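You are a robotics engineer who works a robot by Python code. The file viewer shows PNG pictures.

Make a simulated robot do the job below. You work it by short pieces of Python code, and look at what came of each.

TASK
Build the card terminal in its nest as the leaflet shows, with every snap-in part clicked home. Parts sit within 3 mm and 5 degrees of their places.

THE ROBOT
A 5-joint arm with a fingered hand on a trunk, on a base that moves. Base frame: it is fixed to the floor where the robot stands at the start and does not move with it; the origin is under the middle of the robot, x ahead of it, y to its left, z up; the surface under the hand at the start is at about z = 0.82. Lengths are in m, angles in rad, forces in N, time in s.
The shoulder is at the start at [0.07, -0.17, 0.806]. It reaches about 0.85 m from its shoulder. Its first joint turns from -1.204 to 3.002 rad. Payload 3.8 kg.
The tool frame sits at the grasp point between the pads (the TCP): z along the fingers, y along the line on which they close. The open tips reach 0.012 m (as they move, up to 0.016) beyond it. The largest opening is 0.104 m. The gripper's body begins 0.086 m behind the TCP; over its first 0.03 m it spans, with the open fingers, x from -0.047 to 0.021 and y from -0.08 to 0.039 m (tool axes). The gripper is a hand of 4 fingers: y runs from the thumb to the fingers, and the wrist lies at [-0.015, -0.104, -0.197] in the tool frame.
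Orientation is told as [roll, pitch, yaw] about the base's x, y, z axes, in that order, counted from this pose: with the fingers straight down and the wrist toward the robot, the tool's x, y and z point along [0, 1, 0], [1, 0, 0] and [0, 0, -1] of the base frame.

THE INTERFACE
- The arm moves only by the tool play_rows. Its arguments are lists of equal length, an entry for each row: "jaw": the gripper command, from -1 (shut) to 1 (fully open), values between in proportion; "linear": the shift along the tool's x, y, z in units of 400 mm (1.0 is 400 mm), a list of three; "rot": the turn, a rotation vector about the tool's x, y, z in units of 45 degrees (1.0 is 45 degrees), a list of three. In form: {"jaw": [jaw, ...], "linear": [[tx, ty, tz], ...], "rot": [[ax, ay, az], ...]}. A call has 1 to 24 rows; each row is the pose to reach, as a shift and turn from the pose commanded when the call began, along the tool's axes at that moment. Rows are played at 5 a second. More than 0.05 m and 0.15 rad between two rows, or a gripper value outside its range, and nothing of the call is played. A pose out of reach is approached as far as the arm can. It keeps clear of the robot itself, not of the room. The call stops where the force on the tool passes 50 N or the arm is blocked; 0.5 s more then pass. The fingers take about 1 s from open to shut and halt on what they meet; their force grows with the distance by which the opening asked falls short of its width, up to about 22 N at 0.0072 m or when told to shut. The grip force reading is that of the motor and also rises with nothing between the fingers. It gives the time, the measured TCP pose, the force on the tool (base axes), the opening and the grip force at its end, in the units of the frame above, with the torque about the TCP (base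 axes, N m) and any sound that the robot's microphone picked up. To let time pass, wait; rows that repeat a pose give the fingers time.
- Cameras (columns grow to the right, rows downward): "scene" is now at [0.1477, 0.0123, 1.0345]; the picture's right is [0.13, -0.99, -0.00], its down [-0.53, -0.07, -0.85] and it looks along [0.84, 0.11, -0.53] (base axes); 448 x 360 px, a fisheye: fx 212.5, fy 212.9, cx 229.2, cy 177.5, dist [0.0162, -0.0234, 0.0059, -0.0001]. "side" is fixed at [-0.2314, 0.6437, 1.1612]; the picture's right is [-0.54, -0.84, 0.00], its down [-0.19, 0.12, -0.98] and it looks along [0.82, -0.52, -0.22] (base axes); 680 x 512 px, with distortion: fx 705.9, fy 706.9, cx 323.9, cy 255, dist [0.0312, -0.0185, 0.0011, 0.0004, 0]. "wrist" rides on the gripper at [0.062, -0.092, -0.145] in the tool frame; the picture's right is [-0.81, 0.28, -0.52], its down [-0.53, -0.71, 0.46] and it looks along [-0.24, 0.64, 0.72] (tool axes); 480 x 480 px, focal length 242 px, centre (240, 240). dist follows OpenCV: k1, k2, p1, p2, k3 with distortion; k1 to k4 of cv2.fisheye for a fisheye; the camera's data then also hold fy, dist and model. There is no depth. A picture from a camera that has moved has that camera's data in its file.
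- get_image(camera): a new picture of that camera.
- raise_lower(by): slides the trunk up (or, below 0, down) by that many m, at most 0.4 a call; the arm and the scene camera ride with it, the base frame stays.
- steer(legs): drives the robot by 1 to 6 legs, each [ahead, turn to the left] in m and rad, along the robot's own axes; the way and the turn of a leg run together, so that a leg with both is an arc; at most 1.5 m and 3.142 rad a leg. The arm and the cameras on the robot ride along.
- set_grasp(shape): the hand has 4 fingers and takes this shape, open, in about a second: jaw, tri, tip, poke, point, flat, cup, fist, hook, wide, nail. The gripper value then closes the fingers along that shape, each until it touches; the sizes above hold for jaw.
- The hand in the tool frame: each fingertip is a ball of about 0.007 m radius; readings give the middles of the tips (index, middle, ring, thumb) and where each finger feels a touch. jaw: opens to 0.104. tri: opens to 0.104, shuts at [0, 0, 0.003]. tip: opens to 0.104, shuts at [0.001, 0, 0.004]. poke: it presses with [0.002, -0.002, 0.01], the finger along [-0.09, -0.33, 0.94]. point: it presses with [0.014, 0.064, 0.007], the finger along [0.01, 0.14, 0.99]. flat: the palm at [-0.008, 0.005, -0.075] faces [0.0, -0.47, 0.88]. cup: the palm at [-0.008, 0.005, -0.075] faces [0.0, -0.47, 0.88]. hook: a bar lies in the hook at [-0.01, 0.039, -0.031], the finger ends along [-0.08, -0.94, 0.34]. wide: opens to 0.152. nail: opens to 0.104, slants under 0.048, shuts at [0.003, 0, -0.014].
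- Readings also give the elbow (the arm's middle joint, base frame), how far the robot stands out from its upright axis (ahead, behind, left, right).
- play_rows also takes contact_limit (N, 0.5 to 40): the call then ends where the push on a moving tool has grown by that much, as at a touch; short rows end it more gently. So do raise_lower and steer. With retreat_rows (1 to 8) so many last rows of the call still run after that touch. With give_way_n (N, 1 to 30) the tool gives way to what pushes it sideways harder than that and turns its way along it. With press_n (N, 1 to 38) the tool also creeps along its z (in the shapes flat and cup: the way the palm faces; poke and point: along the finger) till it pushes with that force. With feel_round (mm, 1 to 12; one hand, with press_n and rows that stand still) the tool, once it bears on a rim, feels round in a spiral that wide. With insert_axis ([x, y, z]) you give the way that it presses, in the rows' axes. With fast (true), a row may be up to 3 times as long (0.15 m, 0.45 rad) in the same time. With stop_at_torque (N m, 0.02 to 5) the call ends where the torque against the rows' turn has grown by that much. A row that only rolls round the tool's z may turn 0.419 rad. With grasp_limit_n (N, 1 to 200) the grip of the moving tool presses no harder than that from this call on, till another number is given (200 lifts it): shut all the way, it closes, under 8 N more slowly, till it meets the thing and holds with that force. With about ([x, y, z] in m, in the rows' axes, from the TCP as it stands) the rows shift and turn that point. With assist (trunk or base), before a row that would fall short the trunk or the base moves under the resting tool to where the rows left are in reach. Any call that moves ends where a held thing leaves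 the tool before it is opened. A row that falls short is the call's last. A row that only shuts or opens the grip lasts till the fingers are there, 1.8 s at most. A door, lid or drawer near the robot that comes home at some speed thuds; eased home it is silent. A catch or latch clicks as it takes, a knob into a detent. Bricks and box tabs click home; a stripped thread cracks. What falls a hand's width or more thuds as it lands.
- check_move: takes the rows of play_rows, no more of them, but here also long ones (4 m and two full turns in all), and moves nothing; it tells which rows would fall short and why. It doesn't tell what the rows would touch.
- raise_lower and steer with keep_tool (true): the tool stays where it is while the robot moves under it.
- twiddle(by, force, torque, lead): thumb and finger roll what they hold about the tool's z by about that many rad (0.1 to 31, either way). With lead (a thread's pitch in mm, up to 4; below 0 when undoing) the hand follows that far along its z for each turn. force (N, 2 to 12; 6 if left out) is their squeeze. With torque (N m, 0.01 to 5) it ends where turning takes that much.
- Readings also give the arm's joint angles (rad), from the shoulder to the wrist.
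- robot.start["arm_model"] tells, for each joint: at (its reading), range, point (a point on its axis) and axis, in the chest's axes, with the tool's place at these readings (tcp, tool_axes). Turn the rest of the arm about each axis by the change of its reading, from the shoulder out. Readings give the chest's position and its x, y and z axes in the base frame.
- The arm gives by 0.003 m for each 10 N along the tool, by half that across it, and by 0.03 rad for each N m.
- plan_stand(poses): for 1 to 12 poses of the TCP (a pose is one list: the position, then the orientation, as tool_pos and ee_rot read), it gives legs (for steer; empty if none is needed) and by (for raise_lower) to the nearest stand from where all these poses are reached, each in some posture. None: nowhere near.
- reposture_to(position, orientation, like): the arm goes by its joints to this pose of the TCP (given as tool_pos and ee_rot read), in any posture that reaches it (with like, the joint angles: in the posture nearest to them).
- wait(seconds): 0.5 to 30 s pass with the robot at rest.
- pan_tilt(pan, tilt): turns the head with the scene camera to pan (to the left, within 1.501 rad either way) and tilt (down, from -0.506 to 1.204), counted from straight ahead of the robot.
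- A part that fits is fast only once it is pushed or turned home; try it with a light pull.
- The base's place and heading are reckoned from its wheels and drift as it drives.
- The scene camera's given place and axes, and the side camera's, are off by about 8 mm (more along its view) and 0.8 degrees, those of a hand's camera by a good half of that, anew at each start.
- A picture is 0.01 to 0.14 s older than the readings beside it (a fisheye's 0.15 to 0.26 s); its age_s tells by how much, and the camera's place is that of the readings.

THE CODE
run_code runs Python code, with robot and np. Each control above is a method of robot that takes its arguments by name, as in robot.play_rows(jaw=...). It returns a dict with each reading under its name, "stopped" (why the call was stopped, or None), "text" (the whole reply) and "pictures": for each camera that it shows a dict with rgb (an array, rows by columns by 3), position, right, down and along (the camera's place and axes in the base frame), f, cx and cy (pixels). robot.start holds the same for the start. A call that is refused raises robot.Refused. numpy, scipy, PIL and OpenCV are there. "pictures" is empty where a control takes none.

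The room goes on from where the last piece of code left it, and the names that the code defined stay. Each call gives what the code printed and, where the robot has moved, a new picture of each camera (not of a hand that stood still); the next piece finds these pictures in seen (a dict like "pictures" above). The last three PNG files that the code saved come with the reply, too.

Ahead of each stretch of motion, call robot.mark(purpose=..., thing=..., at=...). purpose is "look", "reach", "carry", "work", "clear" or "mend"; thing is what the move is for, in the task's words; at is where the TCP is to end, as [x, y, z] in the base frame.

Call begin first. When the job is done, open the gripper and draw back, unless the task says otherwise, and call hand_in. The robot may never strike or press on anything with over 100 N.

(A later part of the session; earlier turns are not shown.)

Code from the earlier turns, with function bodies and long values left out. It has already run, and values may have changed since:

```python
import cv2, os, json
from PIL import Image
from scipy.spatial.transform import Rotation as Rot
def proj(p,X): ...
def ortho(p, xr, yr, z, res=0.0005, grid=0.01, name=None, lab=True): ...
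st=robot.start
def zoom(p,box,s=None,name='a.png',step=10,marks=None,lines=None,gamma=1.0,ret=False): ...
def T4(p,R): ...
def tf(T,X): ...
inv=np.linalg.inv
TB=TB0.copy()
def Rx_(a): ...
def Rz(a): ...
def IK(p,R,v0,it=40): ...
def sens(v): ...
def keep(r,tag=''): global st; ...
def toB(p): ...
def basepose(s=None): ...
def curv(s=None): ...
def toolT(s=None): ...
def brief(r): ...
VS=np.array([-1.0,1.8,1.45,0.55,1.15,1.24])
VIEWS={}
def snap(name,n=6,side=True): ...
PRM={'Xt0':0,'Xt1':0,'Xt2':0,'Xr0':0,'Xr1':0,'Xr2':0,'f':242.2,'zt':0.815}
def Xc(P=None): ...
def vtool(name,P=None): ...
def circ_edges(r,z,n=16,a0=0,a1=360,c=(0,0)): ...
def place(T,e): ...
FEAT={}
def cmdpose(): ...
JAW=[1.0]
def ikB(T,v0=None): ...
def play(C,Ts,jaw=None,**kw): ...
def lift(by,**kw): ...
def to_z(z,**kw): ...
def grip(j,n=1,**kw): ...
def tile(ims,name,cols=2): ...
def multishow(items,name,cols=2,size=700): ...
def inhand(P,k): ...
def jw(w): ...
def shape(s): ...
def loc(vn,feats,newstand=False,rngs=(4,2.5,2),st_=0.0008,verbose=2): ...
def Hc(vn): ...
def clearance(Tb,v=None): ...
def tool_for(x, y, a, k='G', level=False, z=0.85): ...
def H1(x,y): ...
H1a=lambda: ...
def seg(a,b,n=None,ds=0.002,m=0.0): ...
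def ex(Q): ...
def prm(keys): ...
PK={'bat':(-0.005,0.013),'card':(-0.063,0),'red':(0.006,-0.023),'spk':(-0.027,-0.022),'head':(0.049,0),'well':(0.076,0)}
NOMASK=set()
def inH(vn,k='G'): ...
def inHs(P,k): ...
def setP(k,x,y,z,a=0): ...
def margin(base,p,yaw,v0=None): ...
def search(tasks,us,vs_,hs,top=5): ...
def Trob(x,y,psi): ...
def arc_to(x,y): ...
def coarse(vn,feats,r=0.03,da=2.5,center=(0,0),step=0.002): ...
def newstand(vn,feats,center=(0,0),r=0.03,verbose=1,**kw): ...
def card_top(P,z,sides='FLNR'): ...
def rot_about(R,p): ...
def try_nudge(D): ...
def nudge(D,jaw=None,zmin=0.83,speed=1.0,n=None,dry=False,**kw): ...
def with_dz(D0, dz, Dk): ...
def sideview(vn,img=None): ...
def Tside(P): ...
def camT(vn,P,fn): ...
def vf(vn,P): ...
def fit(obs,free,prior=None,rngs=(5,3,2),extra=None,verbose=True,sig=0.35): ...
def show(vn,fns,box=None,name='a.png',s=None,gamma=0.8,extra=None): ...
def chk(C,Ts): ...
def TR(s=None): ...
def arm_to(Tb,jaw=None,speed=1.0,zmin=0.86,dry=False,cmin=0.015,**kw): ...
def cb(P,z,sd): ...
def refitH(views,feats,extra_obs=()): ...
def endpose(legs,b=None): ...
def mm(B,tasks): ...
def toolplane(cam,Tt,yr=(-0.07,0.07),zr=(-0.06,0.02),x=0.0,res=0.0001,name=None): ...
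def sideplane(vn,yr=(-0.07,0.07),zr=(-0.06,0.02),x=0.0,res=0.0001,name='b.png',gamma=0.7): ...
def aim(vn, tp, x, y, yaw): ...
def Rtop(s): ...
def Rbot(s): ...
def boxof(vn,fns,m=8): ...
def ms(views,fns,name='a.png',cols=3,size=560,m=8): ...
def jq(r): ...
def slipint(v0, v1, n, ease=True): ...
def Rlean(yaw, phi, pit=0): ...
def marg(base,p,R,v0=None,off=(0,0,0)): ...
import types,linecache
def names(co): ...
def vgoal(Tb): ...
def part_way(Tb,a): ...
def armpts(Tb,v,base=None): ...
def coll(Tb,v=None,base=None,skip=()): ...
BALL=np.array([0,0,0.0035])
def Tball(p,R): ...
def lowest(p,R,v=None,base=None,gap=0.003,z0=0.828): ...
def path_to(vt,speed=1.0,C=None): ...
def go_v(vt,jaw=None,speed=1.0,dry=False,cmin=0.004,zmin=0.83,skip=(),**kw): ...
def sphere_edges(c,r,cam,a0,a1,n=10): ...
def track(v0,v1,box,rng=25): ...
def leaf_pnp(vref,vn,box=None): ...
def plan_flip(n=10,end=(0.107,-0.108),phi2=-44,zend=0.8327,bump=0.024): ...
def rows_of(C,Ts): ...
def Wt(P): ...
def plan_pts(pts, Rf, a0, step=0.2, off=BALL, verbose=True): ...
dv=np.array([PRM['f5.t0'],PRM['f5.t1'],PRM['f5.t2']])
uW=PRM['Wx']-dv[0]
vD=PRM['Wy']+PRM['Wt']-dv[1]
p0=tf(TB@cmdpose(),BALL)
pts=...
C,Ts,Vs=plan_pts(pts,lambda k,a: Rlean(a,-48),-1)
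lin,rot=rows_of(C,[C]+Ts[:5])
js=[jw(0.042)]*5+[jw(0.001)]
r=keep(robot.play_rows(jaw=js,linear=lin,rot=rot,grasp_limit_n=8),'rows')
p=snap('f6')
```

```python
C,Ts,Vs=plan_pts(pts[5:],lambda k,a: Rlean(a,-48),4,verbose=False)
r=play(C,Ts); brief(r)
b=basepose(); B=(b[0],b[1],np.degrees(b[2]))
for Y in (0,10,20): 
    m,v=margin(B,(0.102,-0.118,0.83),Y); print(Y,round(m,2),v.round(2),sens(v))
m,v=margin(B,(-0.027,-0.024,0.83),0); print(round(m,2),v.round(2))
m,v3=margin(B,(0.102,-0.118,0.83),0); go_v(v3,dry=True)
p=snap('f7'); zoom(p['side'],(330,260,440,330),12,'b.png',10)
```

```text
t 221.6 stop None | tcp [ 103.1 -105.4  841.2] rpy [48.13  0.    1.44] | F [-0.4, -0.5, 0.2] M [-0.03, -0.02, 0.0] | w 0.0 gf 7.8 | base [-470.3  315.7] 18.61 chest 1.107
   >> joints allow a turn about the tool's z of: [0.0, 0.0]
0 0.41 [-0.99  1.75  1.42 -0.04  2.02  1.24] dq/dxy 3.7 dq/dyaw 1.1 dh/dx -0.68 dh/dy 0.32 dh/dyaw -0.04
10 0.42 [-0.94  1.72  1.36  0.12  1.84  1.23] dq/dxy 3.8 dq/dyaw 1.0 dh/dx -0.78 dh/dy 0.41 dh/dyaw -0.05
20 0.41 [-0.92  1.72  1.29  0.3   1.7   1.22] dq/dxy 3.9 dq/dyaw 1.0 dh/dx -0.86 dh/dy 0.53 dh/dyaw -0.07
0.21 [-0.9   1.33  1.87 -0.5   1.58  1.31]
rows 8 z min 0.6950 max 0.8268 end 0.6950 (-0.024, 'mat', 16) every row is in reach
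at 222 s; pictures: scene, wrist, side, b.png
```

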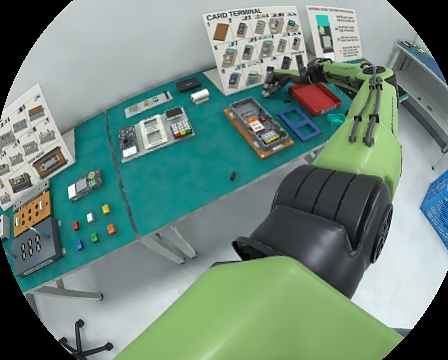

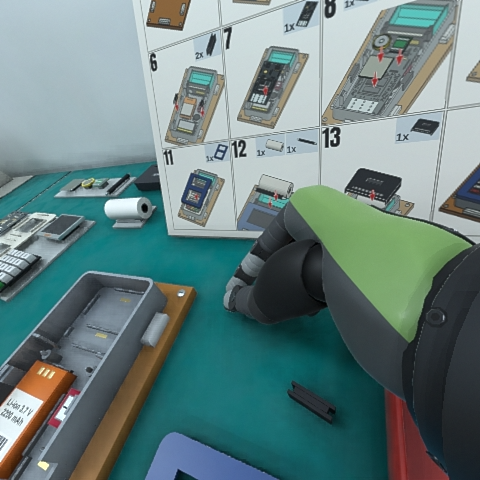

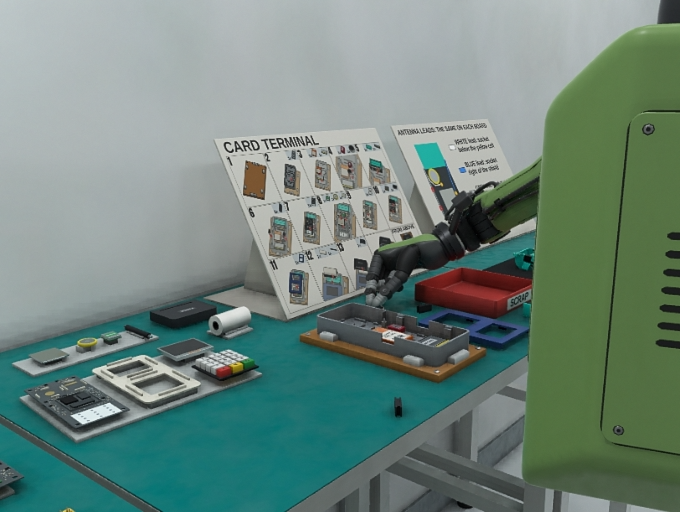

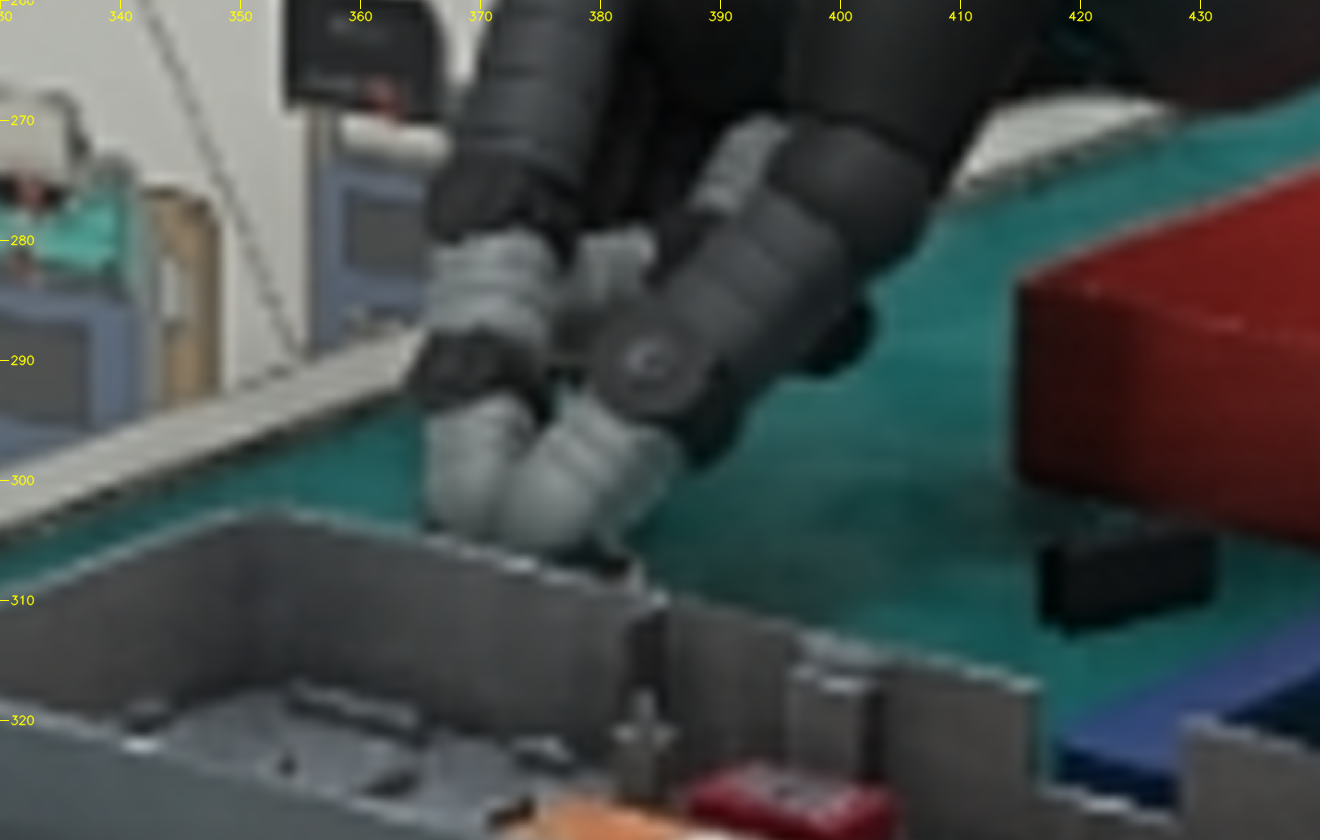

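```python
lift(0.175)
shape('nail')
go_v(v3,jaw=jw(0.030),zmin=0.86)
p=snap('g1'); sideview('g1')
loc('g1',['rim1i','nR','nFr','sFR','leafB','nL','B1lab'],st_=0.002,rngs=(4,2.5,2),verbose=2)
setP('K',0.103,-0.118,0.8278)
show('g1',['rim1i','nR','nFr','sFR','leafB','Sin'],(0,100,380,480),'a.png',s=3);
```

```text
t 224.2 stop None | tcp [ 102.2 -106.7 1015. ] rpy [48.13  0.    1.33] | F [0.3, -0.4, -0.5] M [-0.01, 0.0, 0.01] | w 0.0 gf 7.6 | base [-470.2  315.8] 18.61 chest 1.2826
t 225.1 stop None | tcp [ 101.8 -106.9 1016.3] rpy [47.9  -0.06  1.22] | F [0.3, -0.1, 0.1] M [0.04, 0.0, 0.03] | w 0.0932 gf 0.1 | base [-470.   315.9] 18.6 chest 1.2826
   tips [[0.0005, 0.0547, 0.0025], [-0.0084, -0.0037, -0.0489], [-0.0244, -0.0067, -0.0561], [0.0002, -0.0567, 0.0031]]
rows 8 z min 0.8701 max 1.0015 end 0.8701 (0.051, 'mat', 0) every row is in reach
t 229.0 stop None | tcp [ 101.7 -116.5  870.1] rpy [ 0.29  0.06 -0.05] | F [-0.4, 0.1, 0.5] M [-0.01, 0.0, 0.01] | w 0.0301 gf 0.1 | base [-470.1  316. ] 18.6 chest 1.2821
   >> joints allow a turn about the tool's z of: [0.0, 0.0]
g1:rim1i 29/78 0.24 | g1:nR 18/30 0.23 | g1:nFr 8/8 0.52 | g1:sFR 10/10 0.49 | g1:leafB 18/50 0.08 | g1:nL 0/30 0.00 | g1:B1lab 0/40 0.00
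g1.t0=1.89(0.39)  g1.t1=-1.60(0.11)  g1.t2=1.25(0.61)  g1.r0=-0.01(0.08)  g1.r1=-0.04(0.08)  g1.r2=0.06(0.07)
at 229 s; pictures: scene, wrist, side, a.png
```

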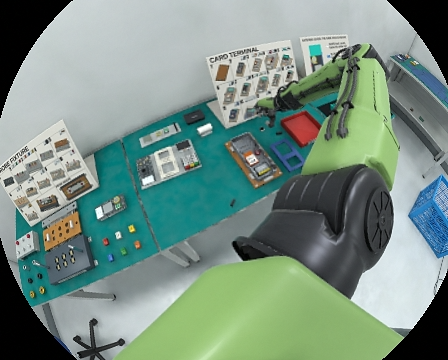

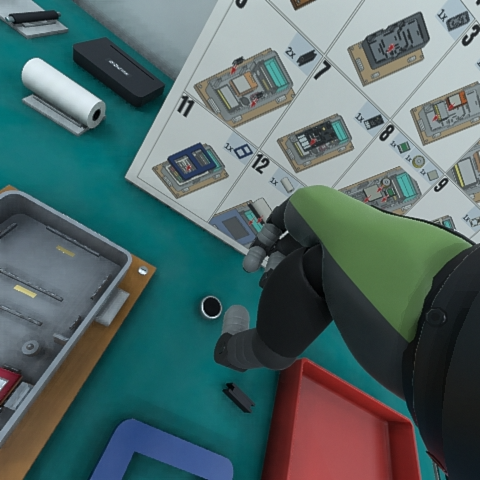

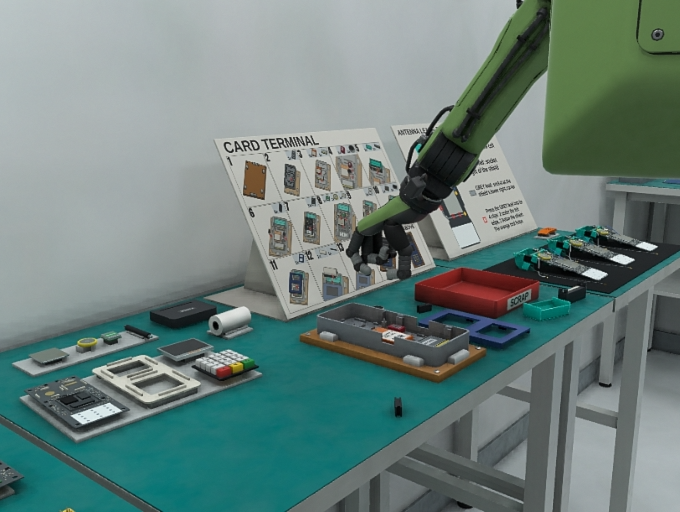

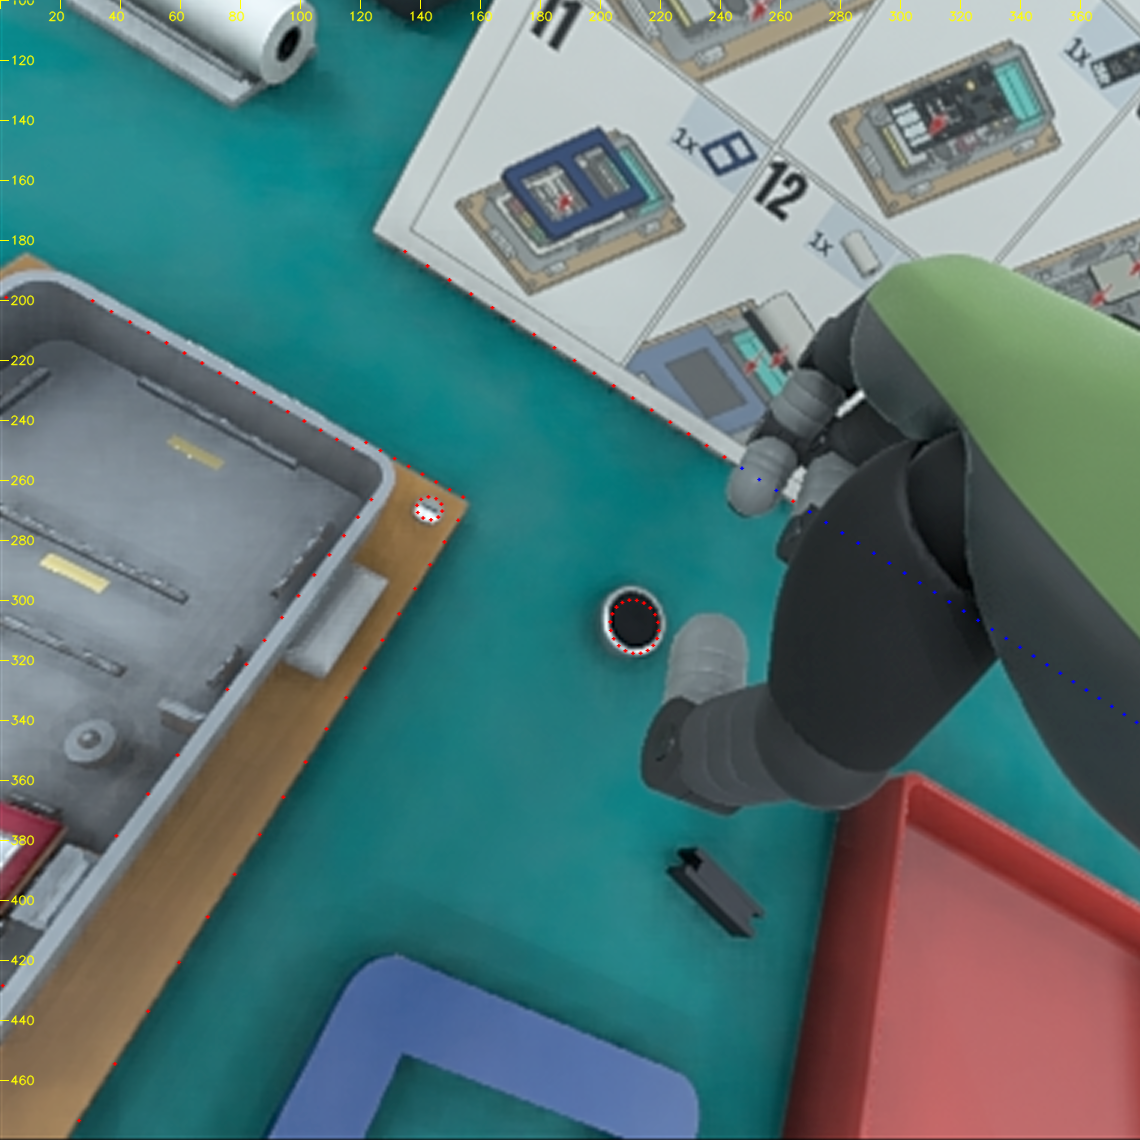

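```python
fit([('g1','Sin')],['Kx','Ky'],{},rngs=(3,2,1.5))
def aimR(vn,tp,x,y,R_):
    T_=vtool(vn); return T4(np.array([x,y,tf(T_,tp)[2]])-R_@np.array(tp),R_)@inv(T_)
Rn=Rlean(0,0,-1.8)
nudge(aimR('g1',[0.0026,0,-0.013],PRM['Kx'],PRM['Ky'],Rn))
to_z(0.826)
p=snap('g2'); sideview('g2')
setP('G',-0.0026,0,0.8278-toolT()[2,3]-0.0005,0)
fit([('g2','GSin')],['Gx','Gy'],{},rngs=(3,2,1.5)); print(st['fingertips'])
Tp=toolT()@inhand(PRM,'G'); print('offset in bench',((Tp[:3,3]-tf(toolT(),[0.0026,0,-0.013]))*1000).round(1))
```

```text
g1:Sin 20/20 0.49
Kx=104.55(0.25)  Ky=-117.26(0.25)
nudge mm [ 1.36 -1.75  1.85] chest off 0.1
t 229.6 stop None | tcp [ 104.7 -119.6  872.9] rpy [-0.17 -1.83  0.01] | F [-0.3, -0.3, 0.6] M [-0.01, 0.01, 0.02] | w 0.0306 gf 0.1 | base [-470.1  315.9] 18.61 chest 1.2821
   >> joints allow a turn about the tool's z of: [0.0, 0.0]
t 230.8 stop None | tcp [ 104.7 -119.   826.7] rpy [-0.17 -1.83  0.01] | F [-0.3, 0.1, -0.6] M [0.01, -0.01, 0.03] | w 0.0306 gf 0.1 | base [-470.   315.9] 18.61 chest 1.234
g2:GSin 23/24 0.69
Gx=-2.72(0.20)  Gy=-0.17(0.19)
[[0.0023, 0.0216, -0.014], [-0.0084, -0.0038, -0.0469], [-0.0242, -0.0067, -0.0551], [0.0031, -0.0233, -0.0146]]
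offset in bench [  0.2   0.1 -12.4]
at 231 s; pictures: scene, wrist, side
```

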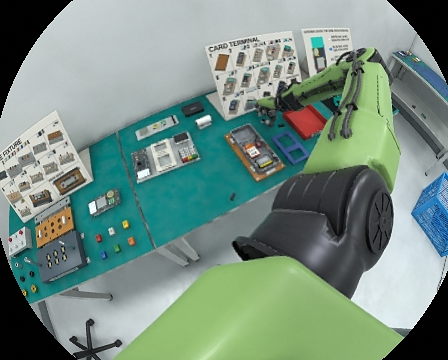

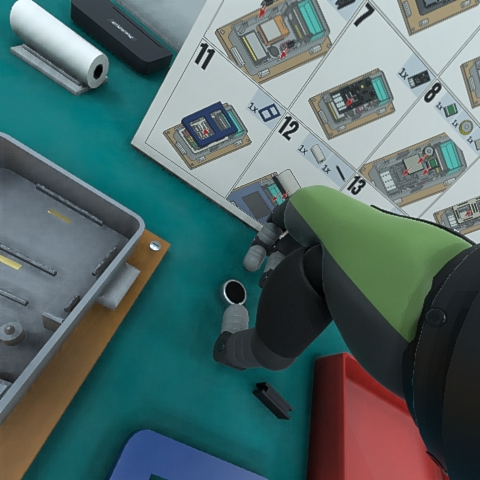

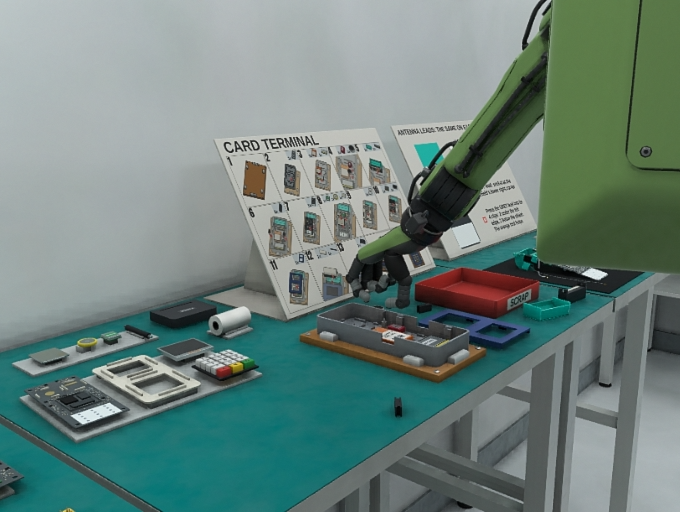

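```python
def toolcam():
    T_=Xc(PRM); return {'position':T_[:3,3],'right':T_[:3,0],'down':T_[:3,1],'along':T_[:3,2],'f':PRM['f'],'cx':239.5,'cy':239.5}
def tooltop(vn,z,xr=(-0.03,0.03),yr=(-0.06,0.06),res=0.00012):
    cam=toolcam(); cam['rgb']=VIEWS[vn]['rgb']; xs=np.arange(xr[1],xr[0],-res); ys=np.arange(yr[1],yr[0],-res); YY,XX=np.meshgrid(ys,xs,indexing='ij')
    uv=proj(cam,np.stack([XX,YY,np.full_like(XX,z)],-1)).astype(np.float32); o=cv2.remap(cam['rgb'],uv[...,0],uv[...,1],cv2.INTER_CUBIC); o=np.ascontiguousarray((255*(o/255.)**0.7).astype(np.uint8))
    for x_ in np.arange(np.ceil(xr[0]/0.01)*0.01,xr[1],0.01):
        cv2.putText(o,'%d'%round(x_*1000),(int((xr[1]-x_)/res)-8,14),0,0.45,(255,255,0),1)
        for y_ in np.arange(np.ceil(yr[0]/0.005)*0.005,yr[1],0.005): cv2.circle(o,(int((xr[1]-x_)/res),int((yr[1]-y_)/res)),2,(255,0,255),-1)
    for y_ in np.arange(np.ceil(yr[0]/0.01)*0.01,yr[1],0.01): cv2.putText(o,'%d'%round(y_*1000),(2,int((yr[1]-y_)/res)+4),0,0.45,(255,255,0),1)
    return o
tile([tooltop('d5',-0.014),tooltop('d5',-0.017),tooltop('e5',0.0035)],'a.png',3)
ortho(Hc('d1'),(-0.085,0.035),(-0.05,-0.005),0.021,0.00012,0.005,'b.png');
```

```text
at 231 s; pictures: a.png, b.png
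```

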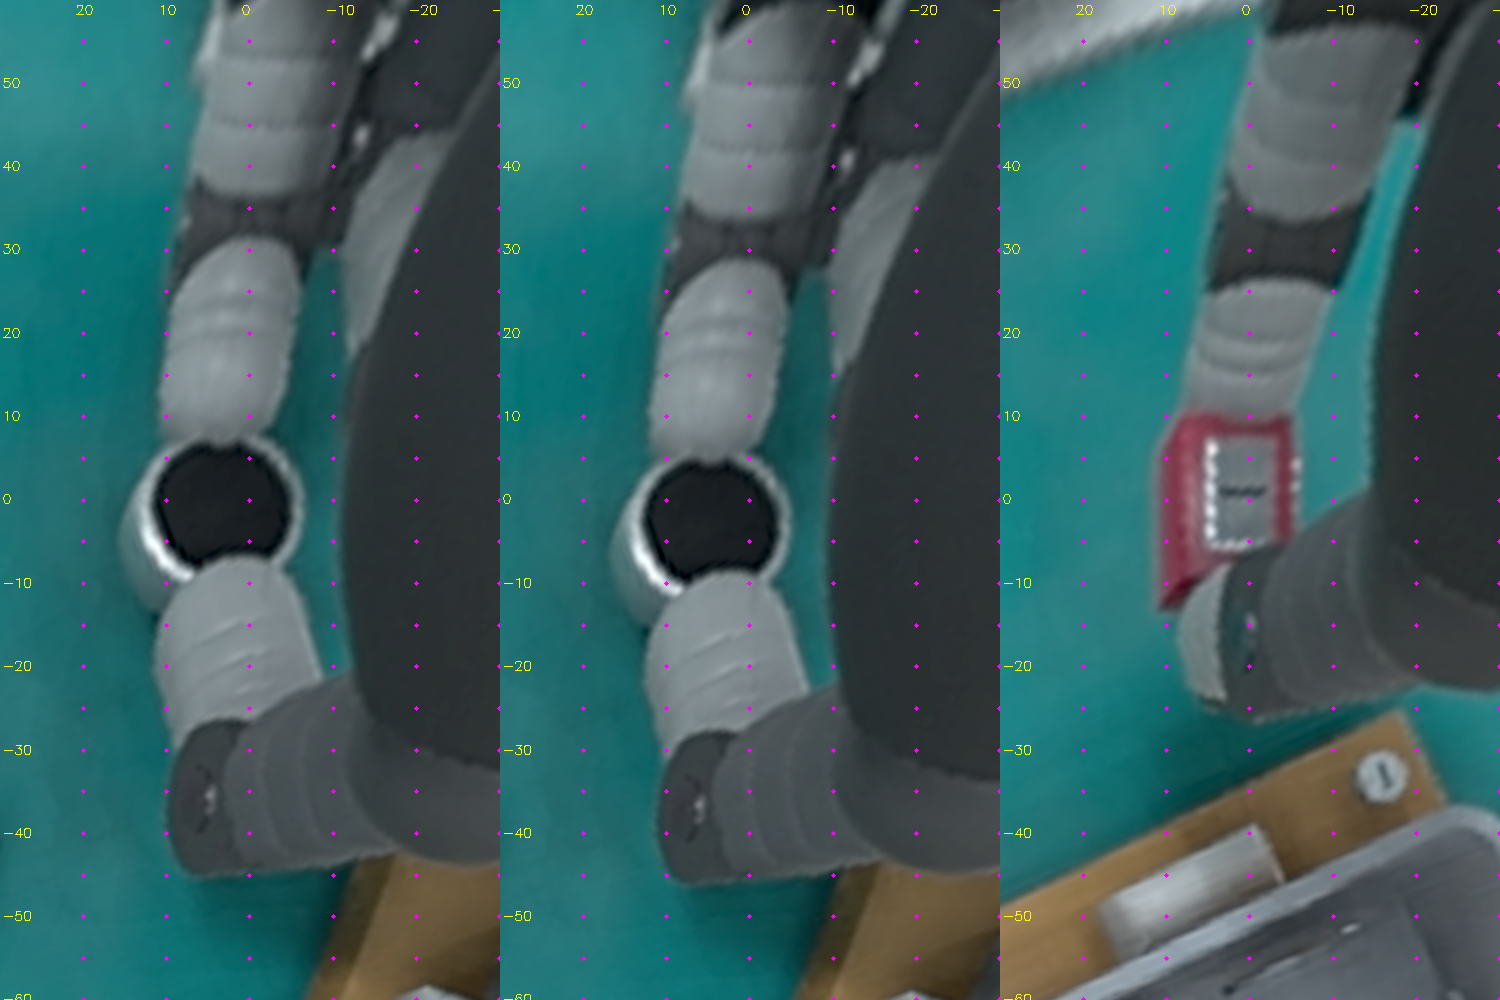

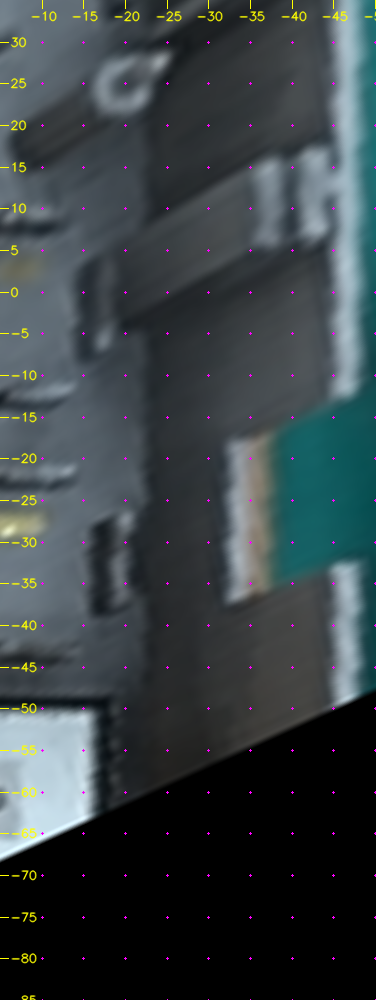

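```python
c=H1(*PK['spk'])
Rp=Rlean(H1a()-1.5,0,-1.8); Tg=T4(np.array([c[0]-0.0012,c[1]+0.0012,0.85])-Rp@np.array([0.003,0,-0.013]),Rp)
vt=ikB(inv(TB)@Tg,VS); dz=(vt[5]-0.85)-(curv()[5]-toolT()[2,3]); print(vt.round(2),dz)
lift(-0.016,contact_limit=1.5)
grip(-1,grasp_limit_n=2)
robot.mark(purpose='carry',thing='speaker',at=toB([c[0],c[1],0.842]))
lift(0.868+dz-toolT()[2,3])
p=snap('g3',2,False)
setP('G',-0.003,0,0.0135,0); fit([('g3','GSin')],['Gx','Gy'],{},rngs=(3,2))
print(st['fingertips'])
Image.fromarray(tooltop('g3',-0.014)).save('a.png')
```

```text
[-0.84  1.21  1.86 -0.53  1.49  1.33] 0.07121850126486506
t 232.4 stop the force on the tool changed by as much as was asked; the commanded pose is now the measured one | tcp [ 103.7 -119.5  814. ] rpy [-0.11 -1.66 -0.05] | F [-0.4, 0.0, 0.3] M [-0.01, 0.02, -0.01] | w 0.0306 gf 0.0 | base [-470.   315.9] 18.61 chest 1.2227
   >> touch: [-, -, -, [0.0013, -0.0236, -0.0073]]
   >> stopped: the force on the tool changed by as much as was asked; the commanded pose is now the measured one
t 233.7 stop None | tcp [ 103.6 -119.5  813.5] rpy [-0.11 -1.78 -0.05] | F [-1.3, 0.6, 0.8] M [-0.02, 0.0, 0.01] | w 0.0172 gf 2.8 | base [-470.  316.] 18.62 chest 1.2227
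   >> mean force: [-0.02, 0.01, 0.74]
   >> touch: [[0.0031, 0.0092, -0.0145], -, -, [0.0015, -0.0116, -0.0151]]
   >> joints allow a turn about the tool's z of: [0.0, 0.0]
   tips [[0.0033, 0.0147, -0.014], [-0.0089, -0.0038, -0.0498], [-0.0252, -0.0071, -0.058], [0.0022, -0.0177, -0.0159]]
t 235.7 stop None | tcp [ 103.9 -119.7  938.9] rpy [-0.17 -1.66 -0.05] | F [-0.3, -0.5, -0.8] M [-0.03, 0.01, -0.01] | w 0.0163 gf 1.8 | base [-469.8  315.9] 18.62 chest 1.3477
   >> touch: [[0.0038, 0.0088, -0.0139], -, -, [0.0021, -0.0115, -0.0139]]
g3:GSin 21/24 0.71
Gx=-4.02(0.20)  Gy=-0.46(0.19)
[[0.0033, 0.0147, -0.014], [-0.0091, -0.0045, -0.0502], [-0.0252, -0.0071, -0.058], [0.0025, -0.017, -0.0147]]
at 236 s; pictures: scene, wrist, side, a.png
```

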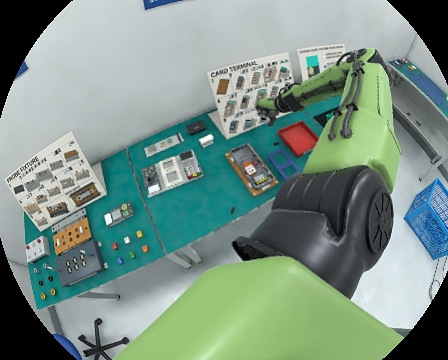

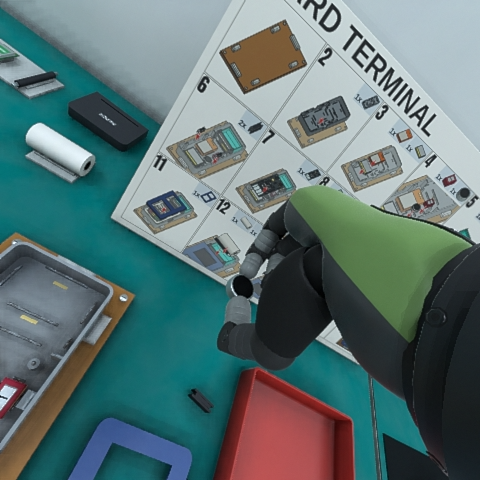

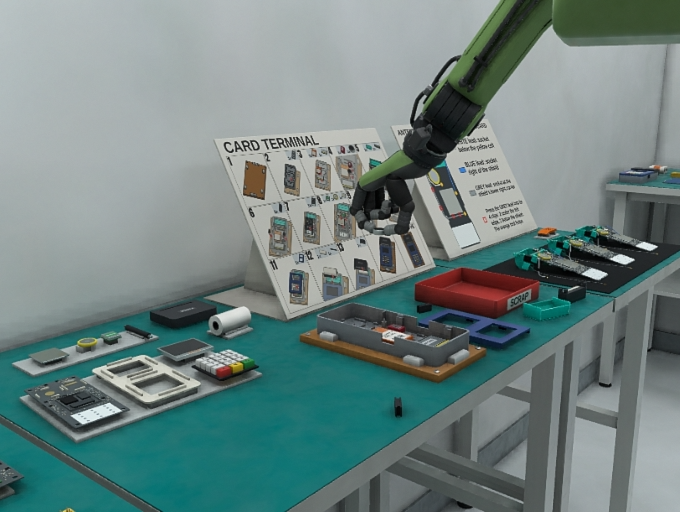

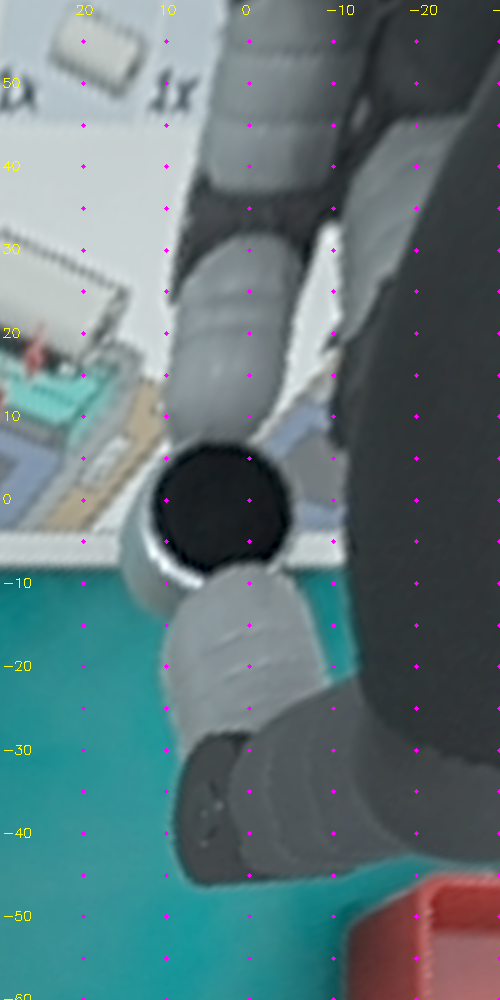

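```python
go_v(vt,speed=0.8,zmin=0.862,cmin=-0.01)
to_z(0.8435)
p=snap('g4',2); sideview('g4')
```

```text
rows 7 z min 0.8563 max 0.9270 end 0.8563 (0.0022, 'housing', 0) every row is in reach
Traceback (most recent call last):
  File "code143", line 1, in <module>
    go_v(vt,speed=0.8,zmin=0.862,cmin=-0.01)
    ~~~~^^^^^^^^^^^^^^^^^^^^^^^^^^^^^^^^^^^^
  File "code124", line 19, in go_v
    assert cl[0]>cmin and min(zs)>zmin and ck.startswith('every')
           ^^^^^^^^^^^^^^^^^^^^^^^^^^^^^^^^^^^^^^^^^^^^^^^^^^^^^^
AssertionError
at 236 s; pictures: scene, wrist, side
```

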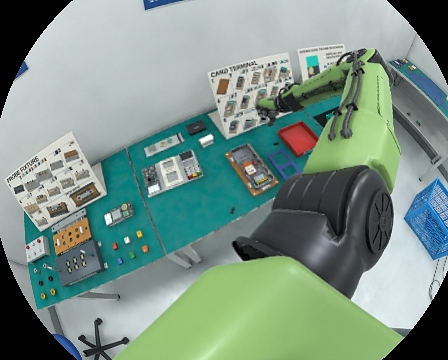

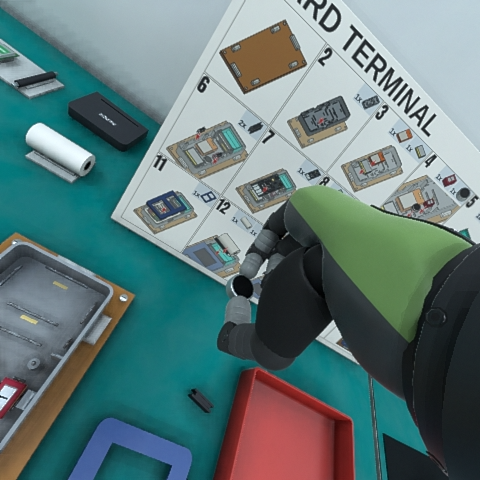

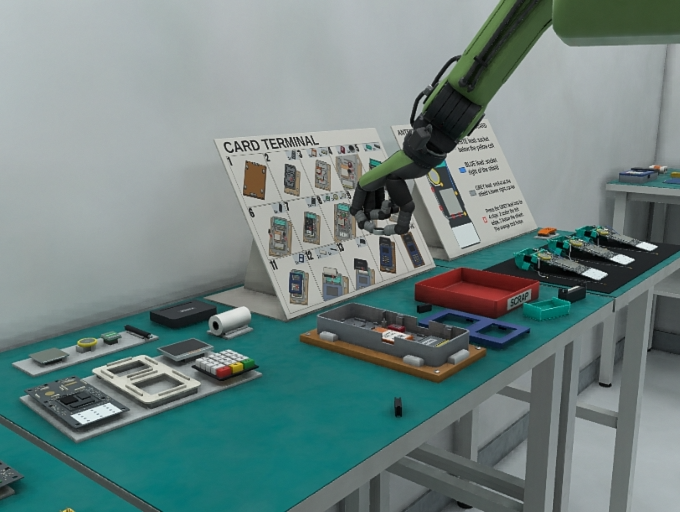

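```python
go_v(vt,speed=0.8,zmin=0.855,cmin=-0.01)
p=snap('g4',2); sideview('g4')
loc('g4',['rim1i','C1top','B1lab','R1lab'],st_=0.002,verbose=2)
fit([('g4','GSin')],['Gx','Gy'],{},rngs=(3,2)); Tp=inH('g4')
tile([tooltop('g3',-0.014),tooltop('g4',-0.014)],'a.png',2)
```

```text
rows 7 z min 0.8563 max 0.9270 end 0.8563 (0.0022, 'housing', 0) every row is in reach
t 237.7 stop None | tcp [-26.5 -24.1 858. ] rpy [ 0.17 -1.72 -1.65] | F [-0.1, -0.6, -0.4] M [0.03, 0.0, 0.0] | w 0.0163 gf 2.0 | base [-469.7  315.9] 18.62 chest 1.348
   >> touch: [[0.0034, 0.0087, -0.0137], -, -, [0.0017, -0.0108, -0.0134]]
   >> joints allow a turn about the tool's z of: [0.0, 0.0]
Traceback (most recent call last):
  File "code35", line 6, in loc
    fit([(vn,f) for f in feats],free,vp,rngs=rngs,verbose=verbose)
    ~~~^^^^^^^^^^^^^^^^^^^^^^^^^^^^^^^^^^^^^^^^^^^^^^^^^^^^^^^^^^^
  File "code60", line 23, in fit
    F=FEAT[fn]; tg,n,ok=measure(VIEWS[vn],camT(vn,P,fn),F[0](P),F[1],rng,F[2]*(0.5 if 'side_of' in VIEWS[vn] else 1),vf(vn,P),fn not in NOMASK); M.append((vn,fn,tg[ok],n[ok],ok))
                        ~~~~~~~^^^^^^^^^^^^^^^^^^^^^^^^^^^^^^^^^^^^^^^^^^^^^^^^^^^^^^^^^^^^^^^^^^^^^^^^^^^^^^^^^^^^^^^^^^^^^^^^^^^^^^^^^^^^^^^^
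  File "code20", line 49, in measure
    ii=np.clip(tg.round().astype(int),0,479); ok&=handmask(p)[ii[:,1],ii[:,0]]==0
                                                  ~~~~~~~~^^^
  File "code21", line 4, in handmask
    m=np.zeros((480,480),np.uint8); tc=toolcam(None); ft=np.array(p['st']['fingertips'])
                                       ~~~~~~~^^^^^^
TypeError: toolcam() takes 0 positional arguments but 1 was given
at 238 s; pictures: scene, wrist, side
```

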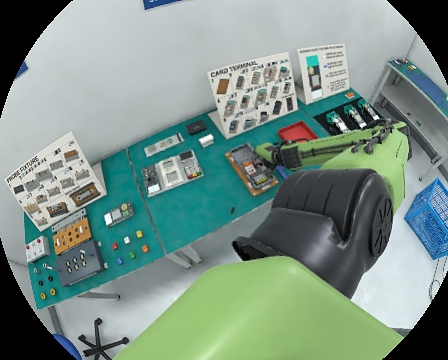

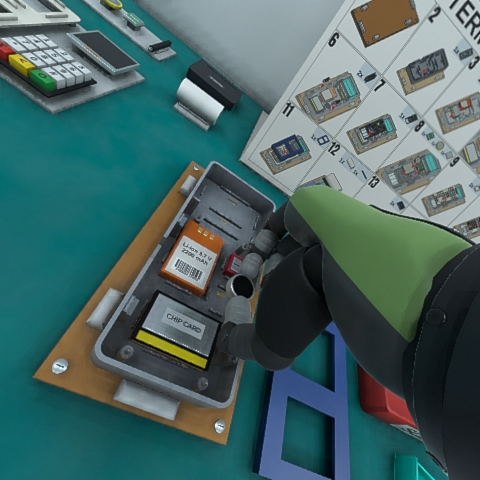

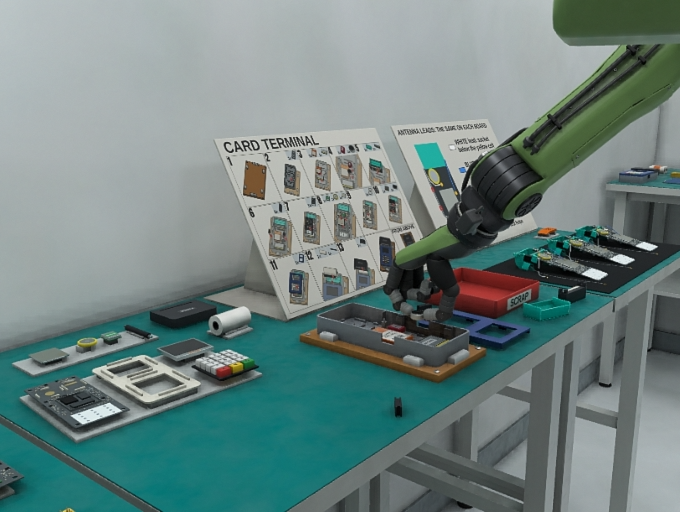

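```python
import re,collections
defs=collections.defaultdict(list)
for k_,v_ in linecache.cache.items():
    if k_.startswith('code'):
        for l in v_[2]:
            m_=re.match(r'def (\w+)\(',l)
            if m_: defs[m_.group(1)].append((int(k_[4:]),l.strip()[:150]))
for n_,d_ in defs.items():
    if any(a>=82 for a,_ in d_) and any(a<82 for a,_ in d_): print(n_,d_)
def toolcam(rgb=None):
    T_=Xc(PRM); return {'rgb':rgb,'position':T_[:3,3],'right':T_[:3,0],'down':T_[:3,1],'along':T_[:3,2],'f':PRM['f'],'cx':239.5,'cy':239.5,'T':T_}
loc('g4',['rim1i','C1top','B1lab'],st_=0.002,verbose=2)
fit([('g4','GSin')],['Gx','Gy'],{},rngs=(3,2)); Tp=inH('g4')
tile([tooltop('g3',-0.014),tooltop('g4',-0.014)],'a.png',2); sideplane('g4',x=0.003,res=0.00012);
```

```text
toolcam [(19, 'def toolcam(img):'), (141, 'def toolcam():'), (145, 'def toolcam(rgb=None):')]
g4:rim1i 58/78 0.15 | g4:C1top 56/56 0.12 | g4:B1lab 40/40 0.32
g4.t0=-1.08(0.08)  g4.t1=-1.10(0.07)  g4.t2=-1.21(0.19)  g4.r0=0.02(0.08)  g4.r1=0.04(0.07)  g4.r2=-0.16(0.05)
g4:GSin 24/24 0.85
Gx=-3.67(0.20)  Gy=-0.56(0.18)
part in housing frame [-28.24 -21.71  40.81] mm [  1.68   0.19 -91.37] deg
at 238 s; pictures: a.png, b.png
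```

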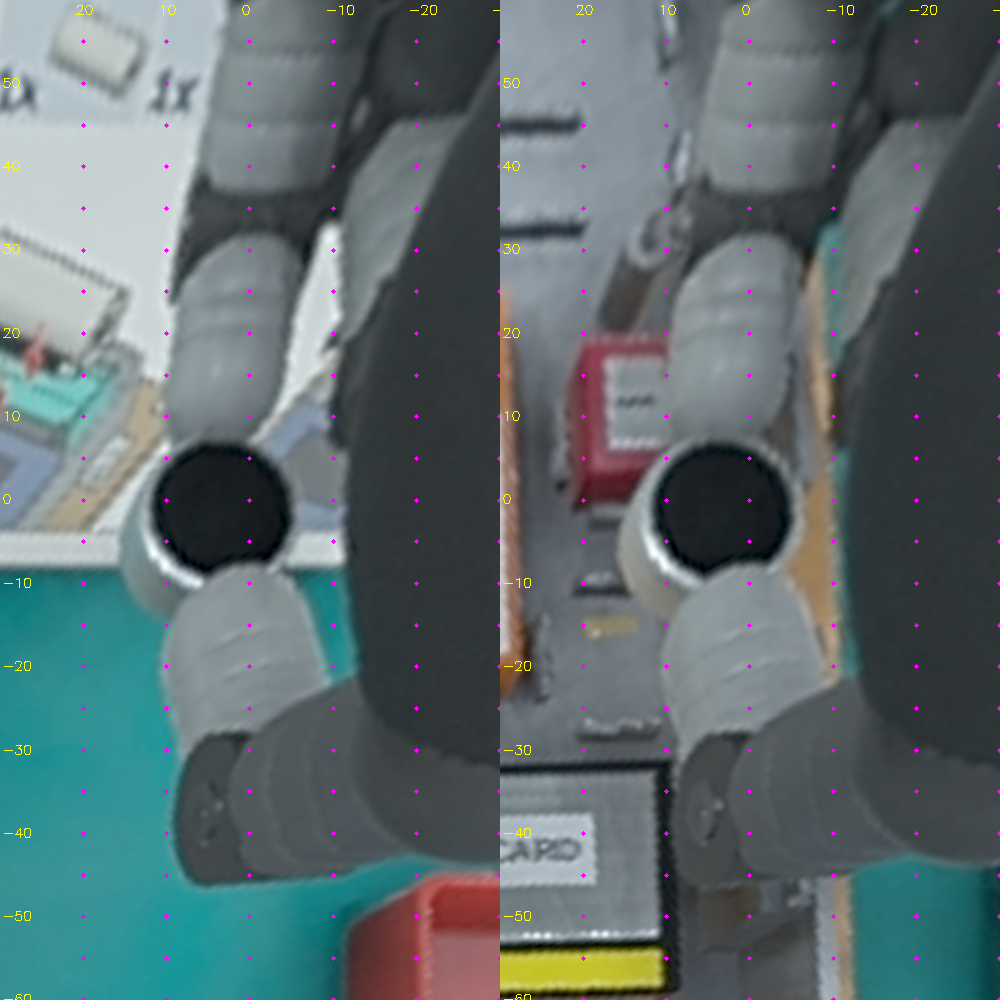

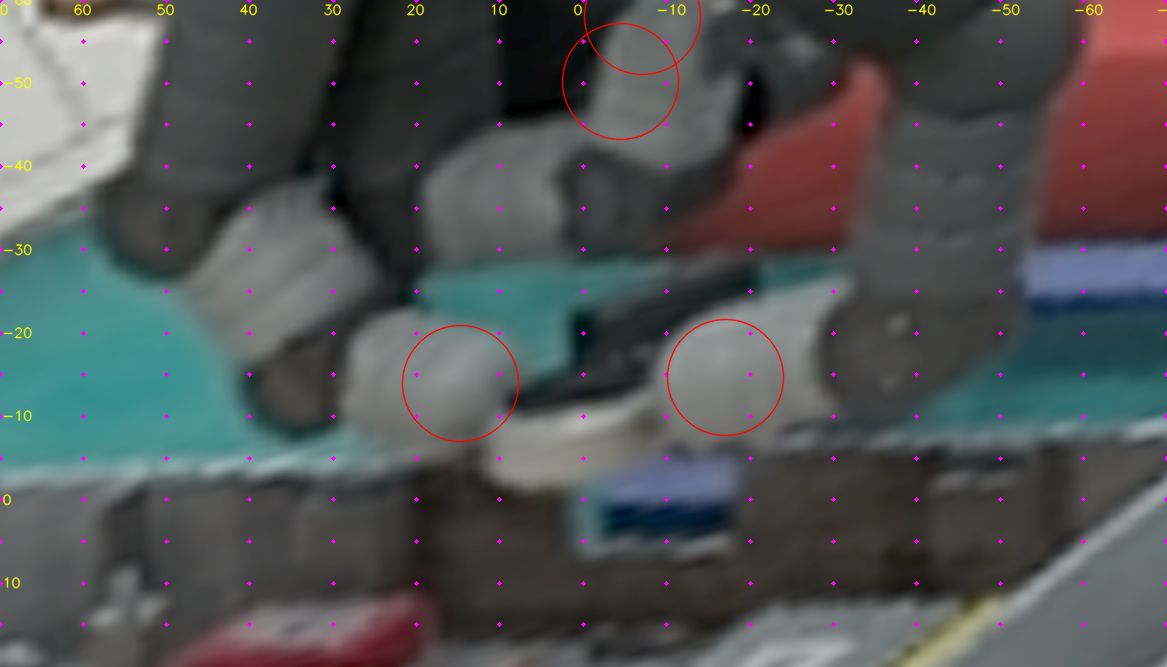

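```python
PRM['Kd1']=0.0082
FEAT['GSin']=(lambda P: place(inhand(P,'G'),circ_edges(P['Kd1'],0,20,-55,235)),(-0.33,-0.33,-0.33),20,'tool')
fit([('g4','GSin')],['Gx','Gy','Kd1'],{},rngs=(2,1.5)); Tp=inH('g4')
d_=np.r_[H1(*PK['spk'])-Tp[:2,3],0]
nudge(T4(d_,np.eye(3)))
to_z(0.8425)
p=snap('g5',3); sideview('g5')
loc('g5',['rim1i','C1top','B1lab'],st_=0.002,verbose=2)
fit([('g5','GSin')],['Gx','Gy'],{},rngs=(2,1.5)); Tp=inH('g5')
FEAT['tgtS']=(lambda P: place(T4([P['H1x'],P['H1y'],P['Nz']],Rz(P['H1a'])),circ_edges(0.010,0.0028,24,0,360,PK['spk'])),'any',5)
show('g5',['GSin','tgtS'],(200,255,280,335),'a.png');
```

```text
g4:GSin 20/20 0.24
Gx=-3.23(0.14)  Gy=-1.08(0.19)  Kd1=8.41(0.12)
part in housing frame [-28.77 -22.14  40.79] mm [  1.68   0.19 -91.37] deg
nudge mm [1.77 0.13 2.2 ] chest off 0.5
t 238.4 stop None | tcp [-26.2 -22.8 858.5] rpy [ 0.29 -1.72 -1.65] | F [-0.4, 0.1, 0.9] M [-0.02, 0.02, 0.03] | w 0.0163 gf 1.9 | base [-469.7  315.9] 18.63 chest 1.348
   >> touch: [[0.003, 0.009, -0.0139], -, -, [0.0019, -0.0112, -0.0138]]
   >> joints allow a turn about the tool's z of: [0.0, 0.0]
t 239.3 stop None | tcp [-26.7 -23.9 843.2] rpy [ 0.17 -1.72 -1.71] | F [-0.5, 0.2, -0.1] M [-0.01, 0.02, -0.02] | w 0.0163 gf 2.3 | base [-469.6  315.9] 18.63 chest 1.3337
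   >> touch: [[0.0031, 0.0093, -0.0141], -, -, [0.0021, -0.0113, -0.0143]]
g5:rim1i 58/78 0.12 | g5:C1top 47/56 0.14 | g5:B1lab 40/40 0.36
g5.t0=1.12(0.08)  g5.t1=-0.98(0.06)  g5.t2=0.39(0.18)  g5.r0=0.03(0.08)  g5.r1=-0.00(0.07)  g5.r2=-0.13(0.05)
g5:GSin 20/20 0.25
Gx=-3.25(0.14)  Gy=-1.10(0.18)
part in housing frame [-26.85 -21.8   27.59] mm [  1.72   0.2  -91.39] deg
at 239 s; pictures: scene, wrist, side, a.png
```

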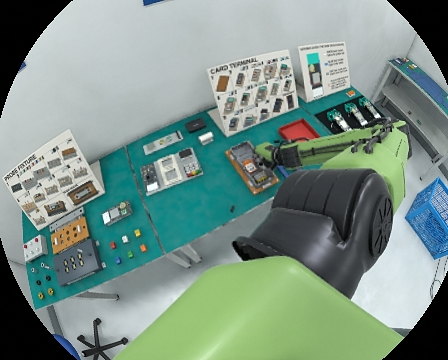

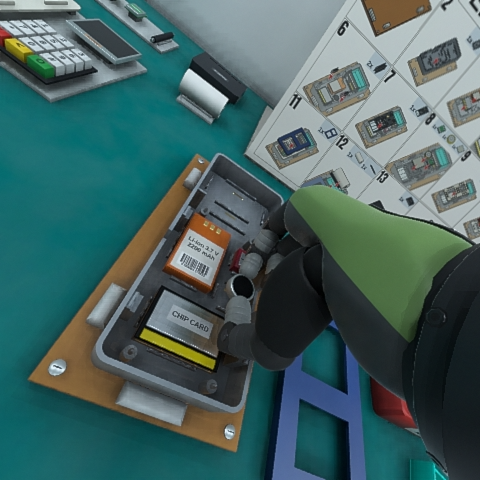

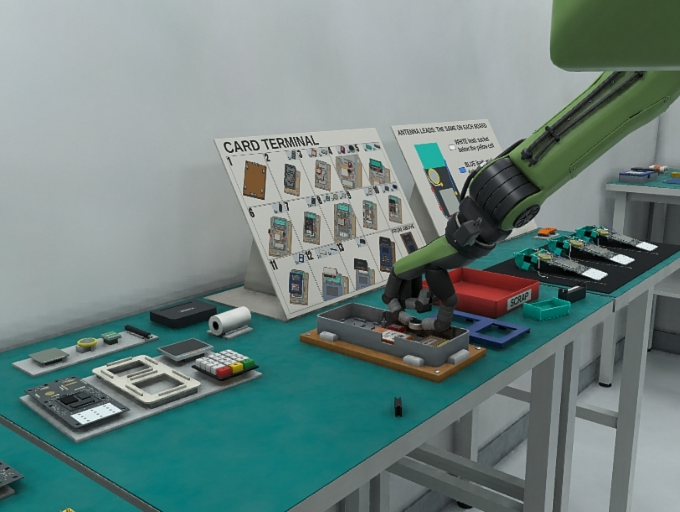

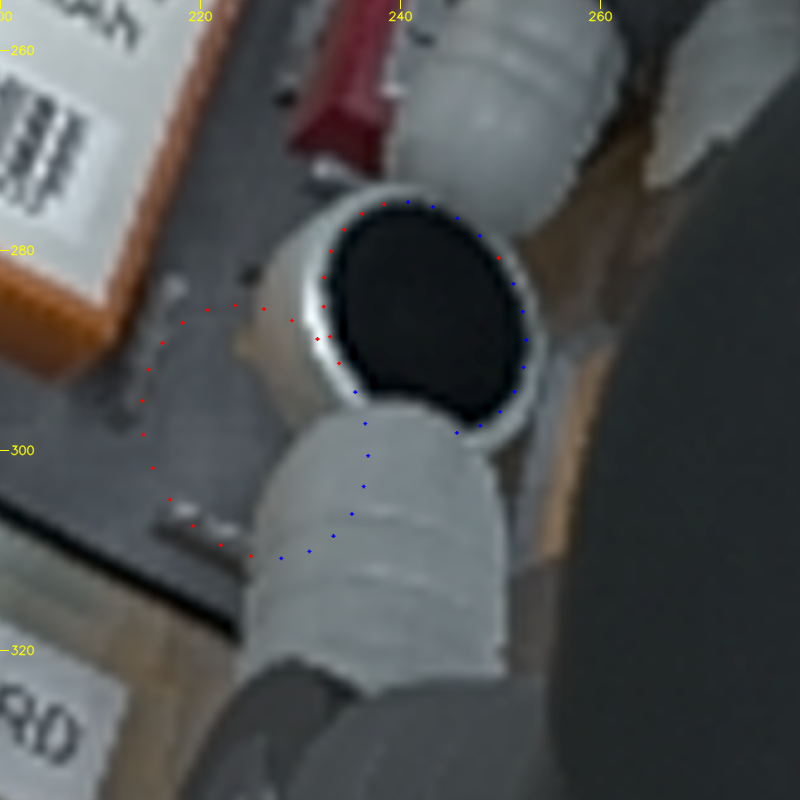

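```python
grip(jw(0.025))
p=snap('g6'); sideview('g6')
loc('g6',['rim1i','C1top','B1lab'],st_=0.002,verbose=2)
FEAT['S1in']=(lambda P: place(inHs(P,'S1'),circ_edges(0.0082,0,20)),(-0.33,-0.33,-0.33),20); NOMASK.add('S1in')
setP('S1',-0.027,-0.022,0.0108)
multishow([('g6',['S1in','tgtS'],(200,255,280,335)),('g6s',['S1in'],(250,205,330,285))],'a.png',2,800)
```

```text
t 240.5 stop None | tcp [-26.5 -23.8 842.7] rpy [ 0.29 -1.83 -1.71] | F [0.7, 0.2, -0.6] M [0.02, 0.02, -0.01] | w 0.0247 gf 0.2 | base [-469.6  315.9] 18.62 chest 1.3337
   >> mean force: [0.16, 0.16, 0.01]
   >> joints allow a turn about the tool's z of: [0.0, 0.0]
   tips [[0.0027, 0.0198, -0.0117], [-0.009, -0.0041, -0.0484], [-0.0247, -0.0071, -0.0556], [0.0016, -0.0196, -0.015]]
g6:rim1i 59/78 0.19 | g6:C1top 45/56 0.10 | g6:B1lab 40/40 0.35
g6.t0=0.67(0.08)  g6.t1=-0.71(0.06)  g6.t2=0.55(0.18)  g6.r0=0.03(0.08)  g6.r1=-0.00(0.07)  g6.r2=-0.13(0.05)
at 241 s; pictures: scene, wrist, side, a.png
```

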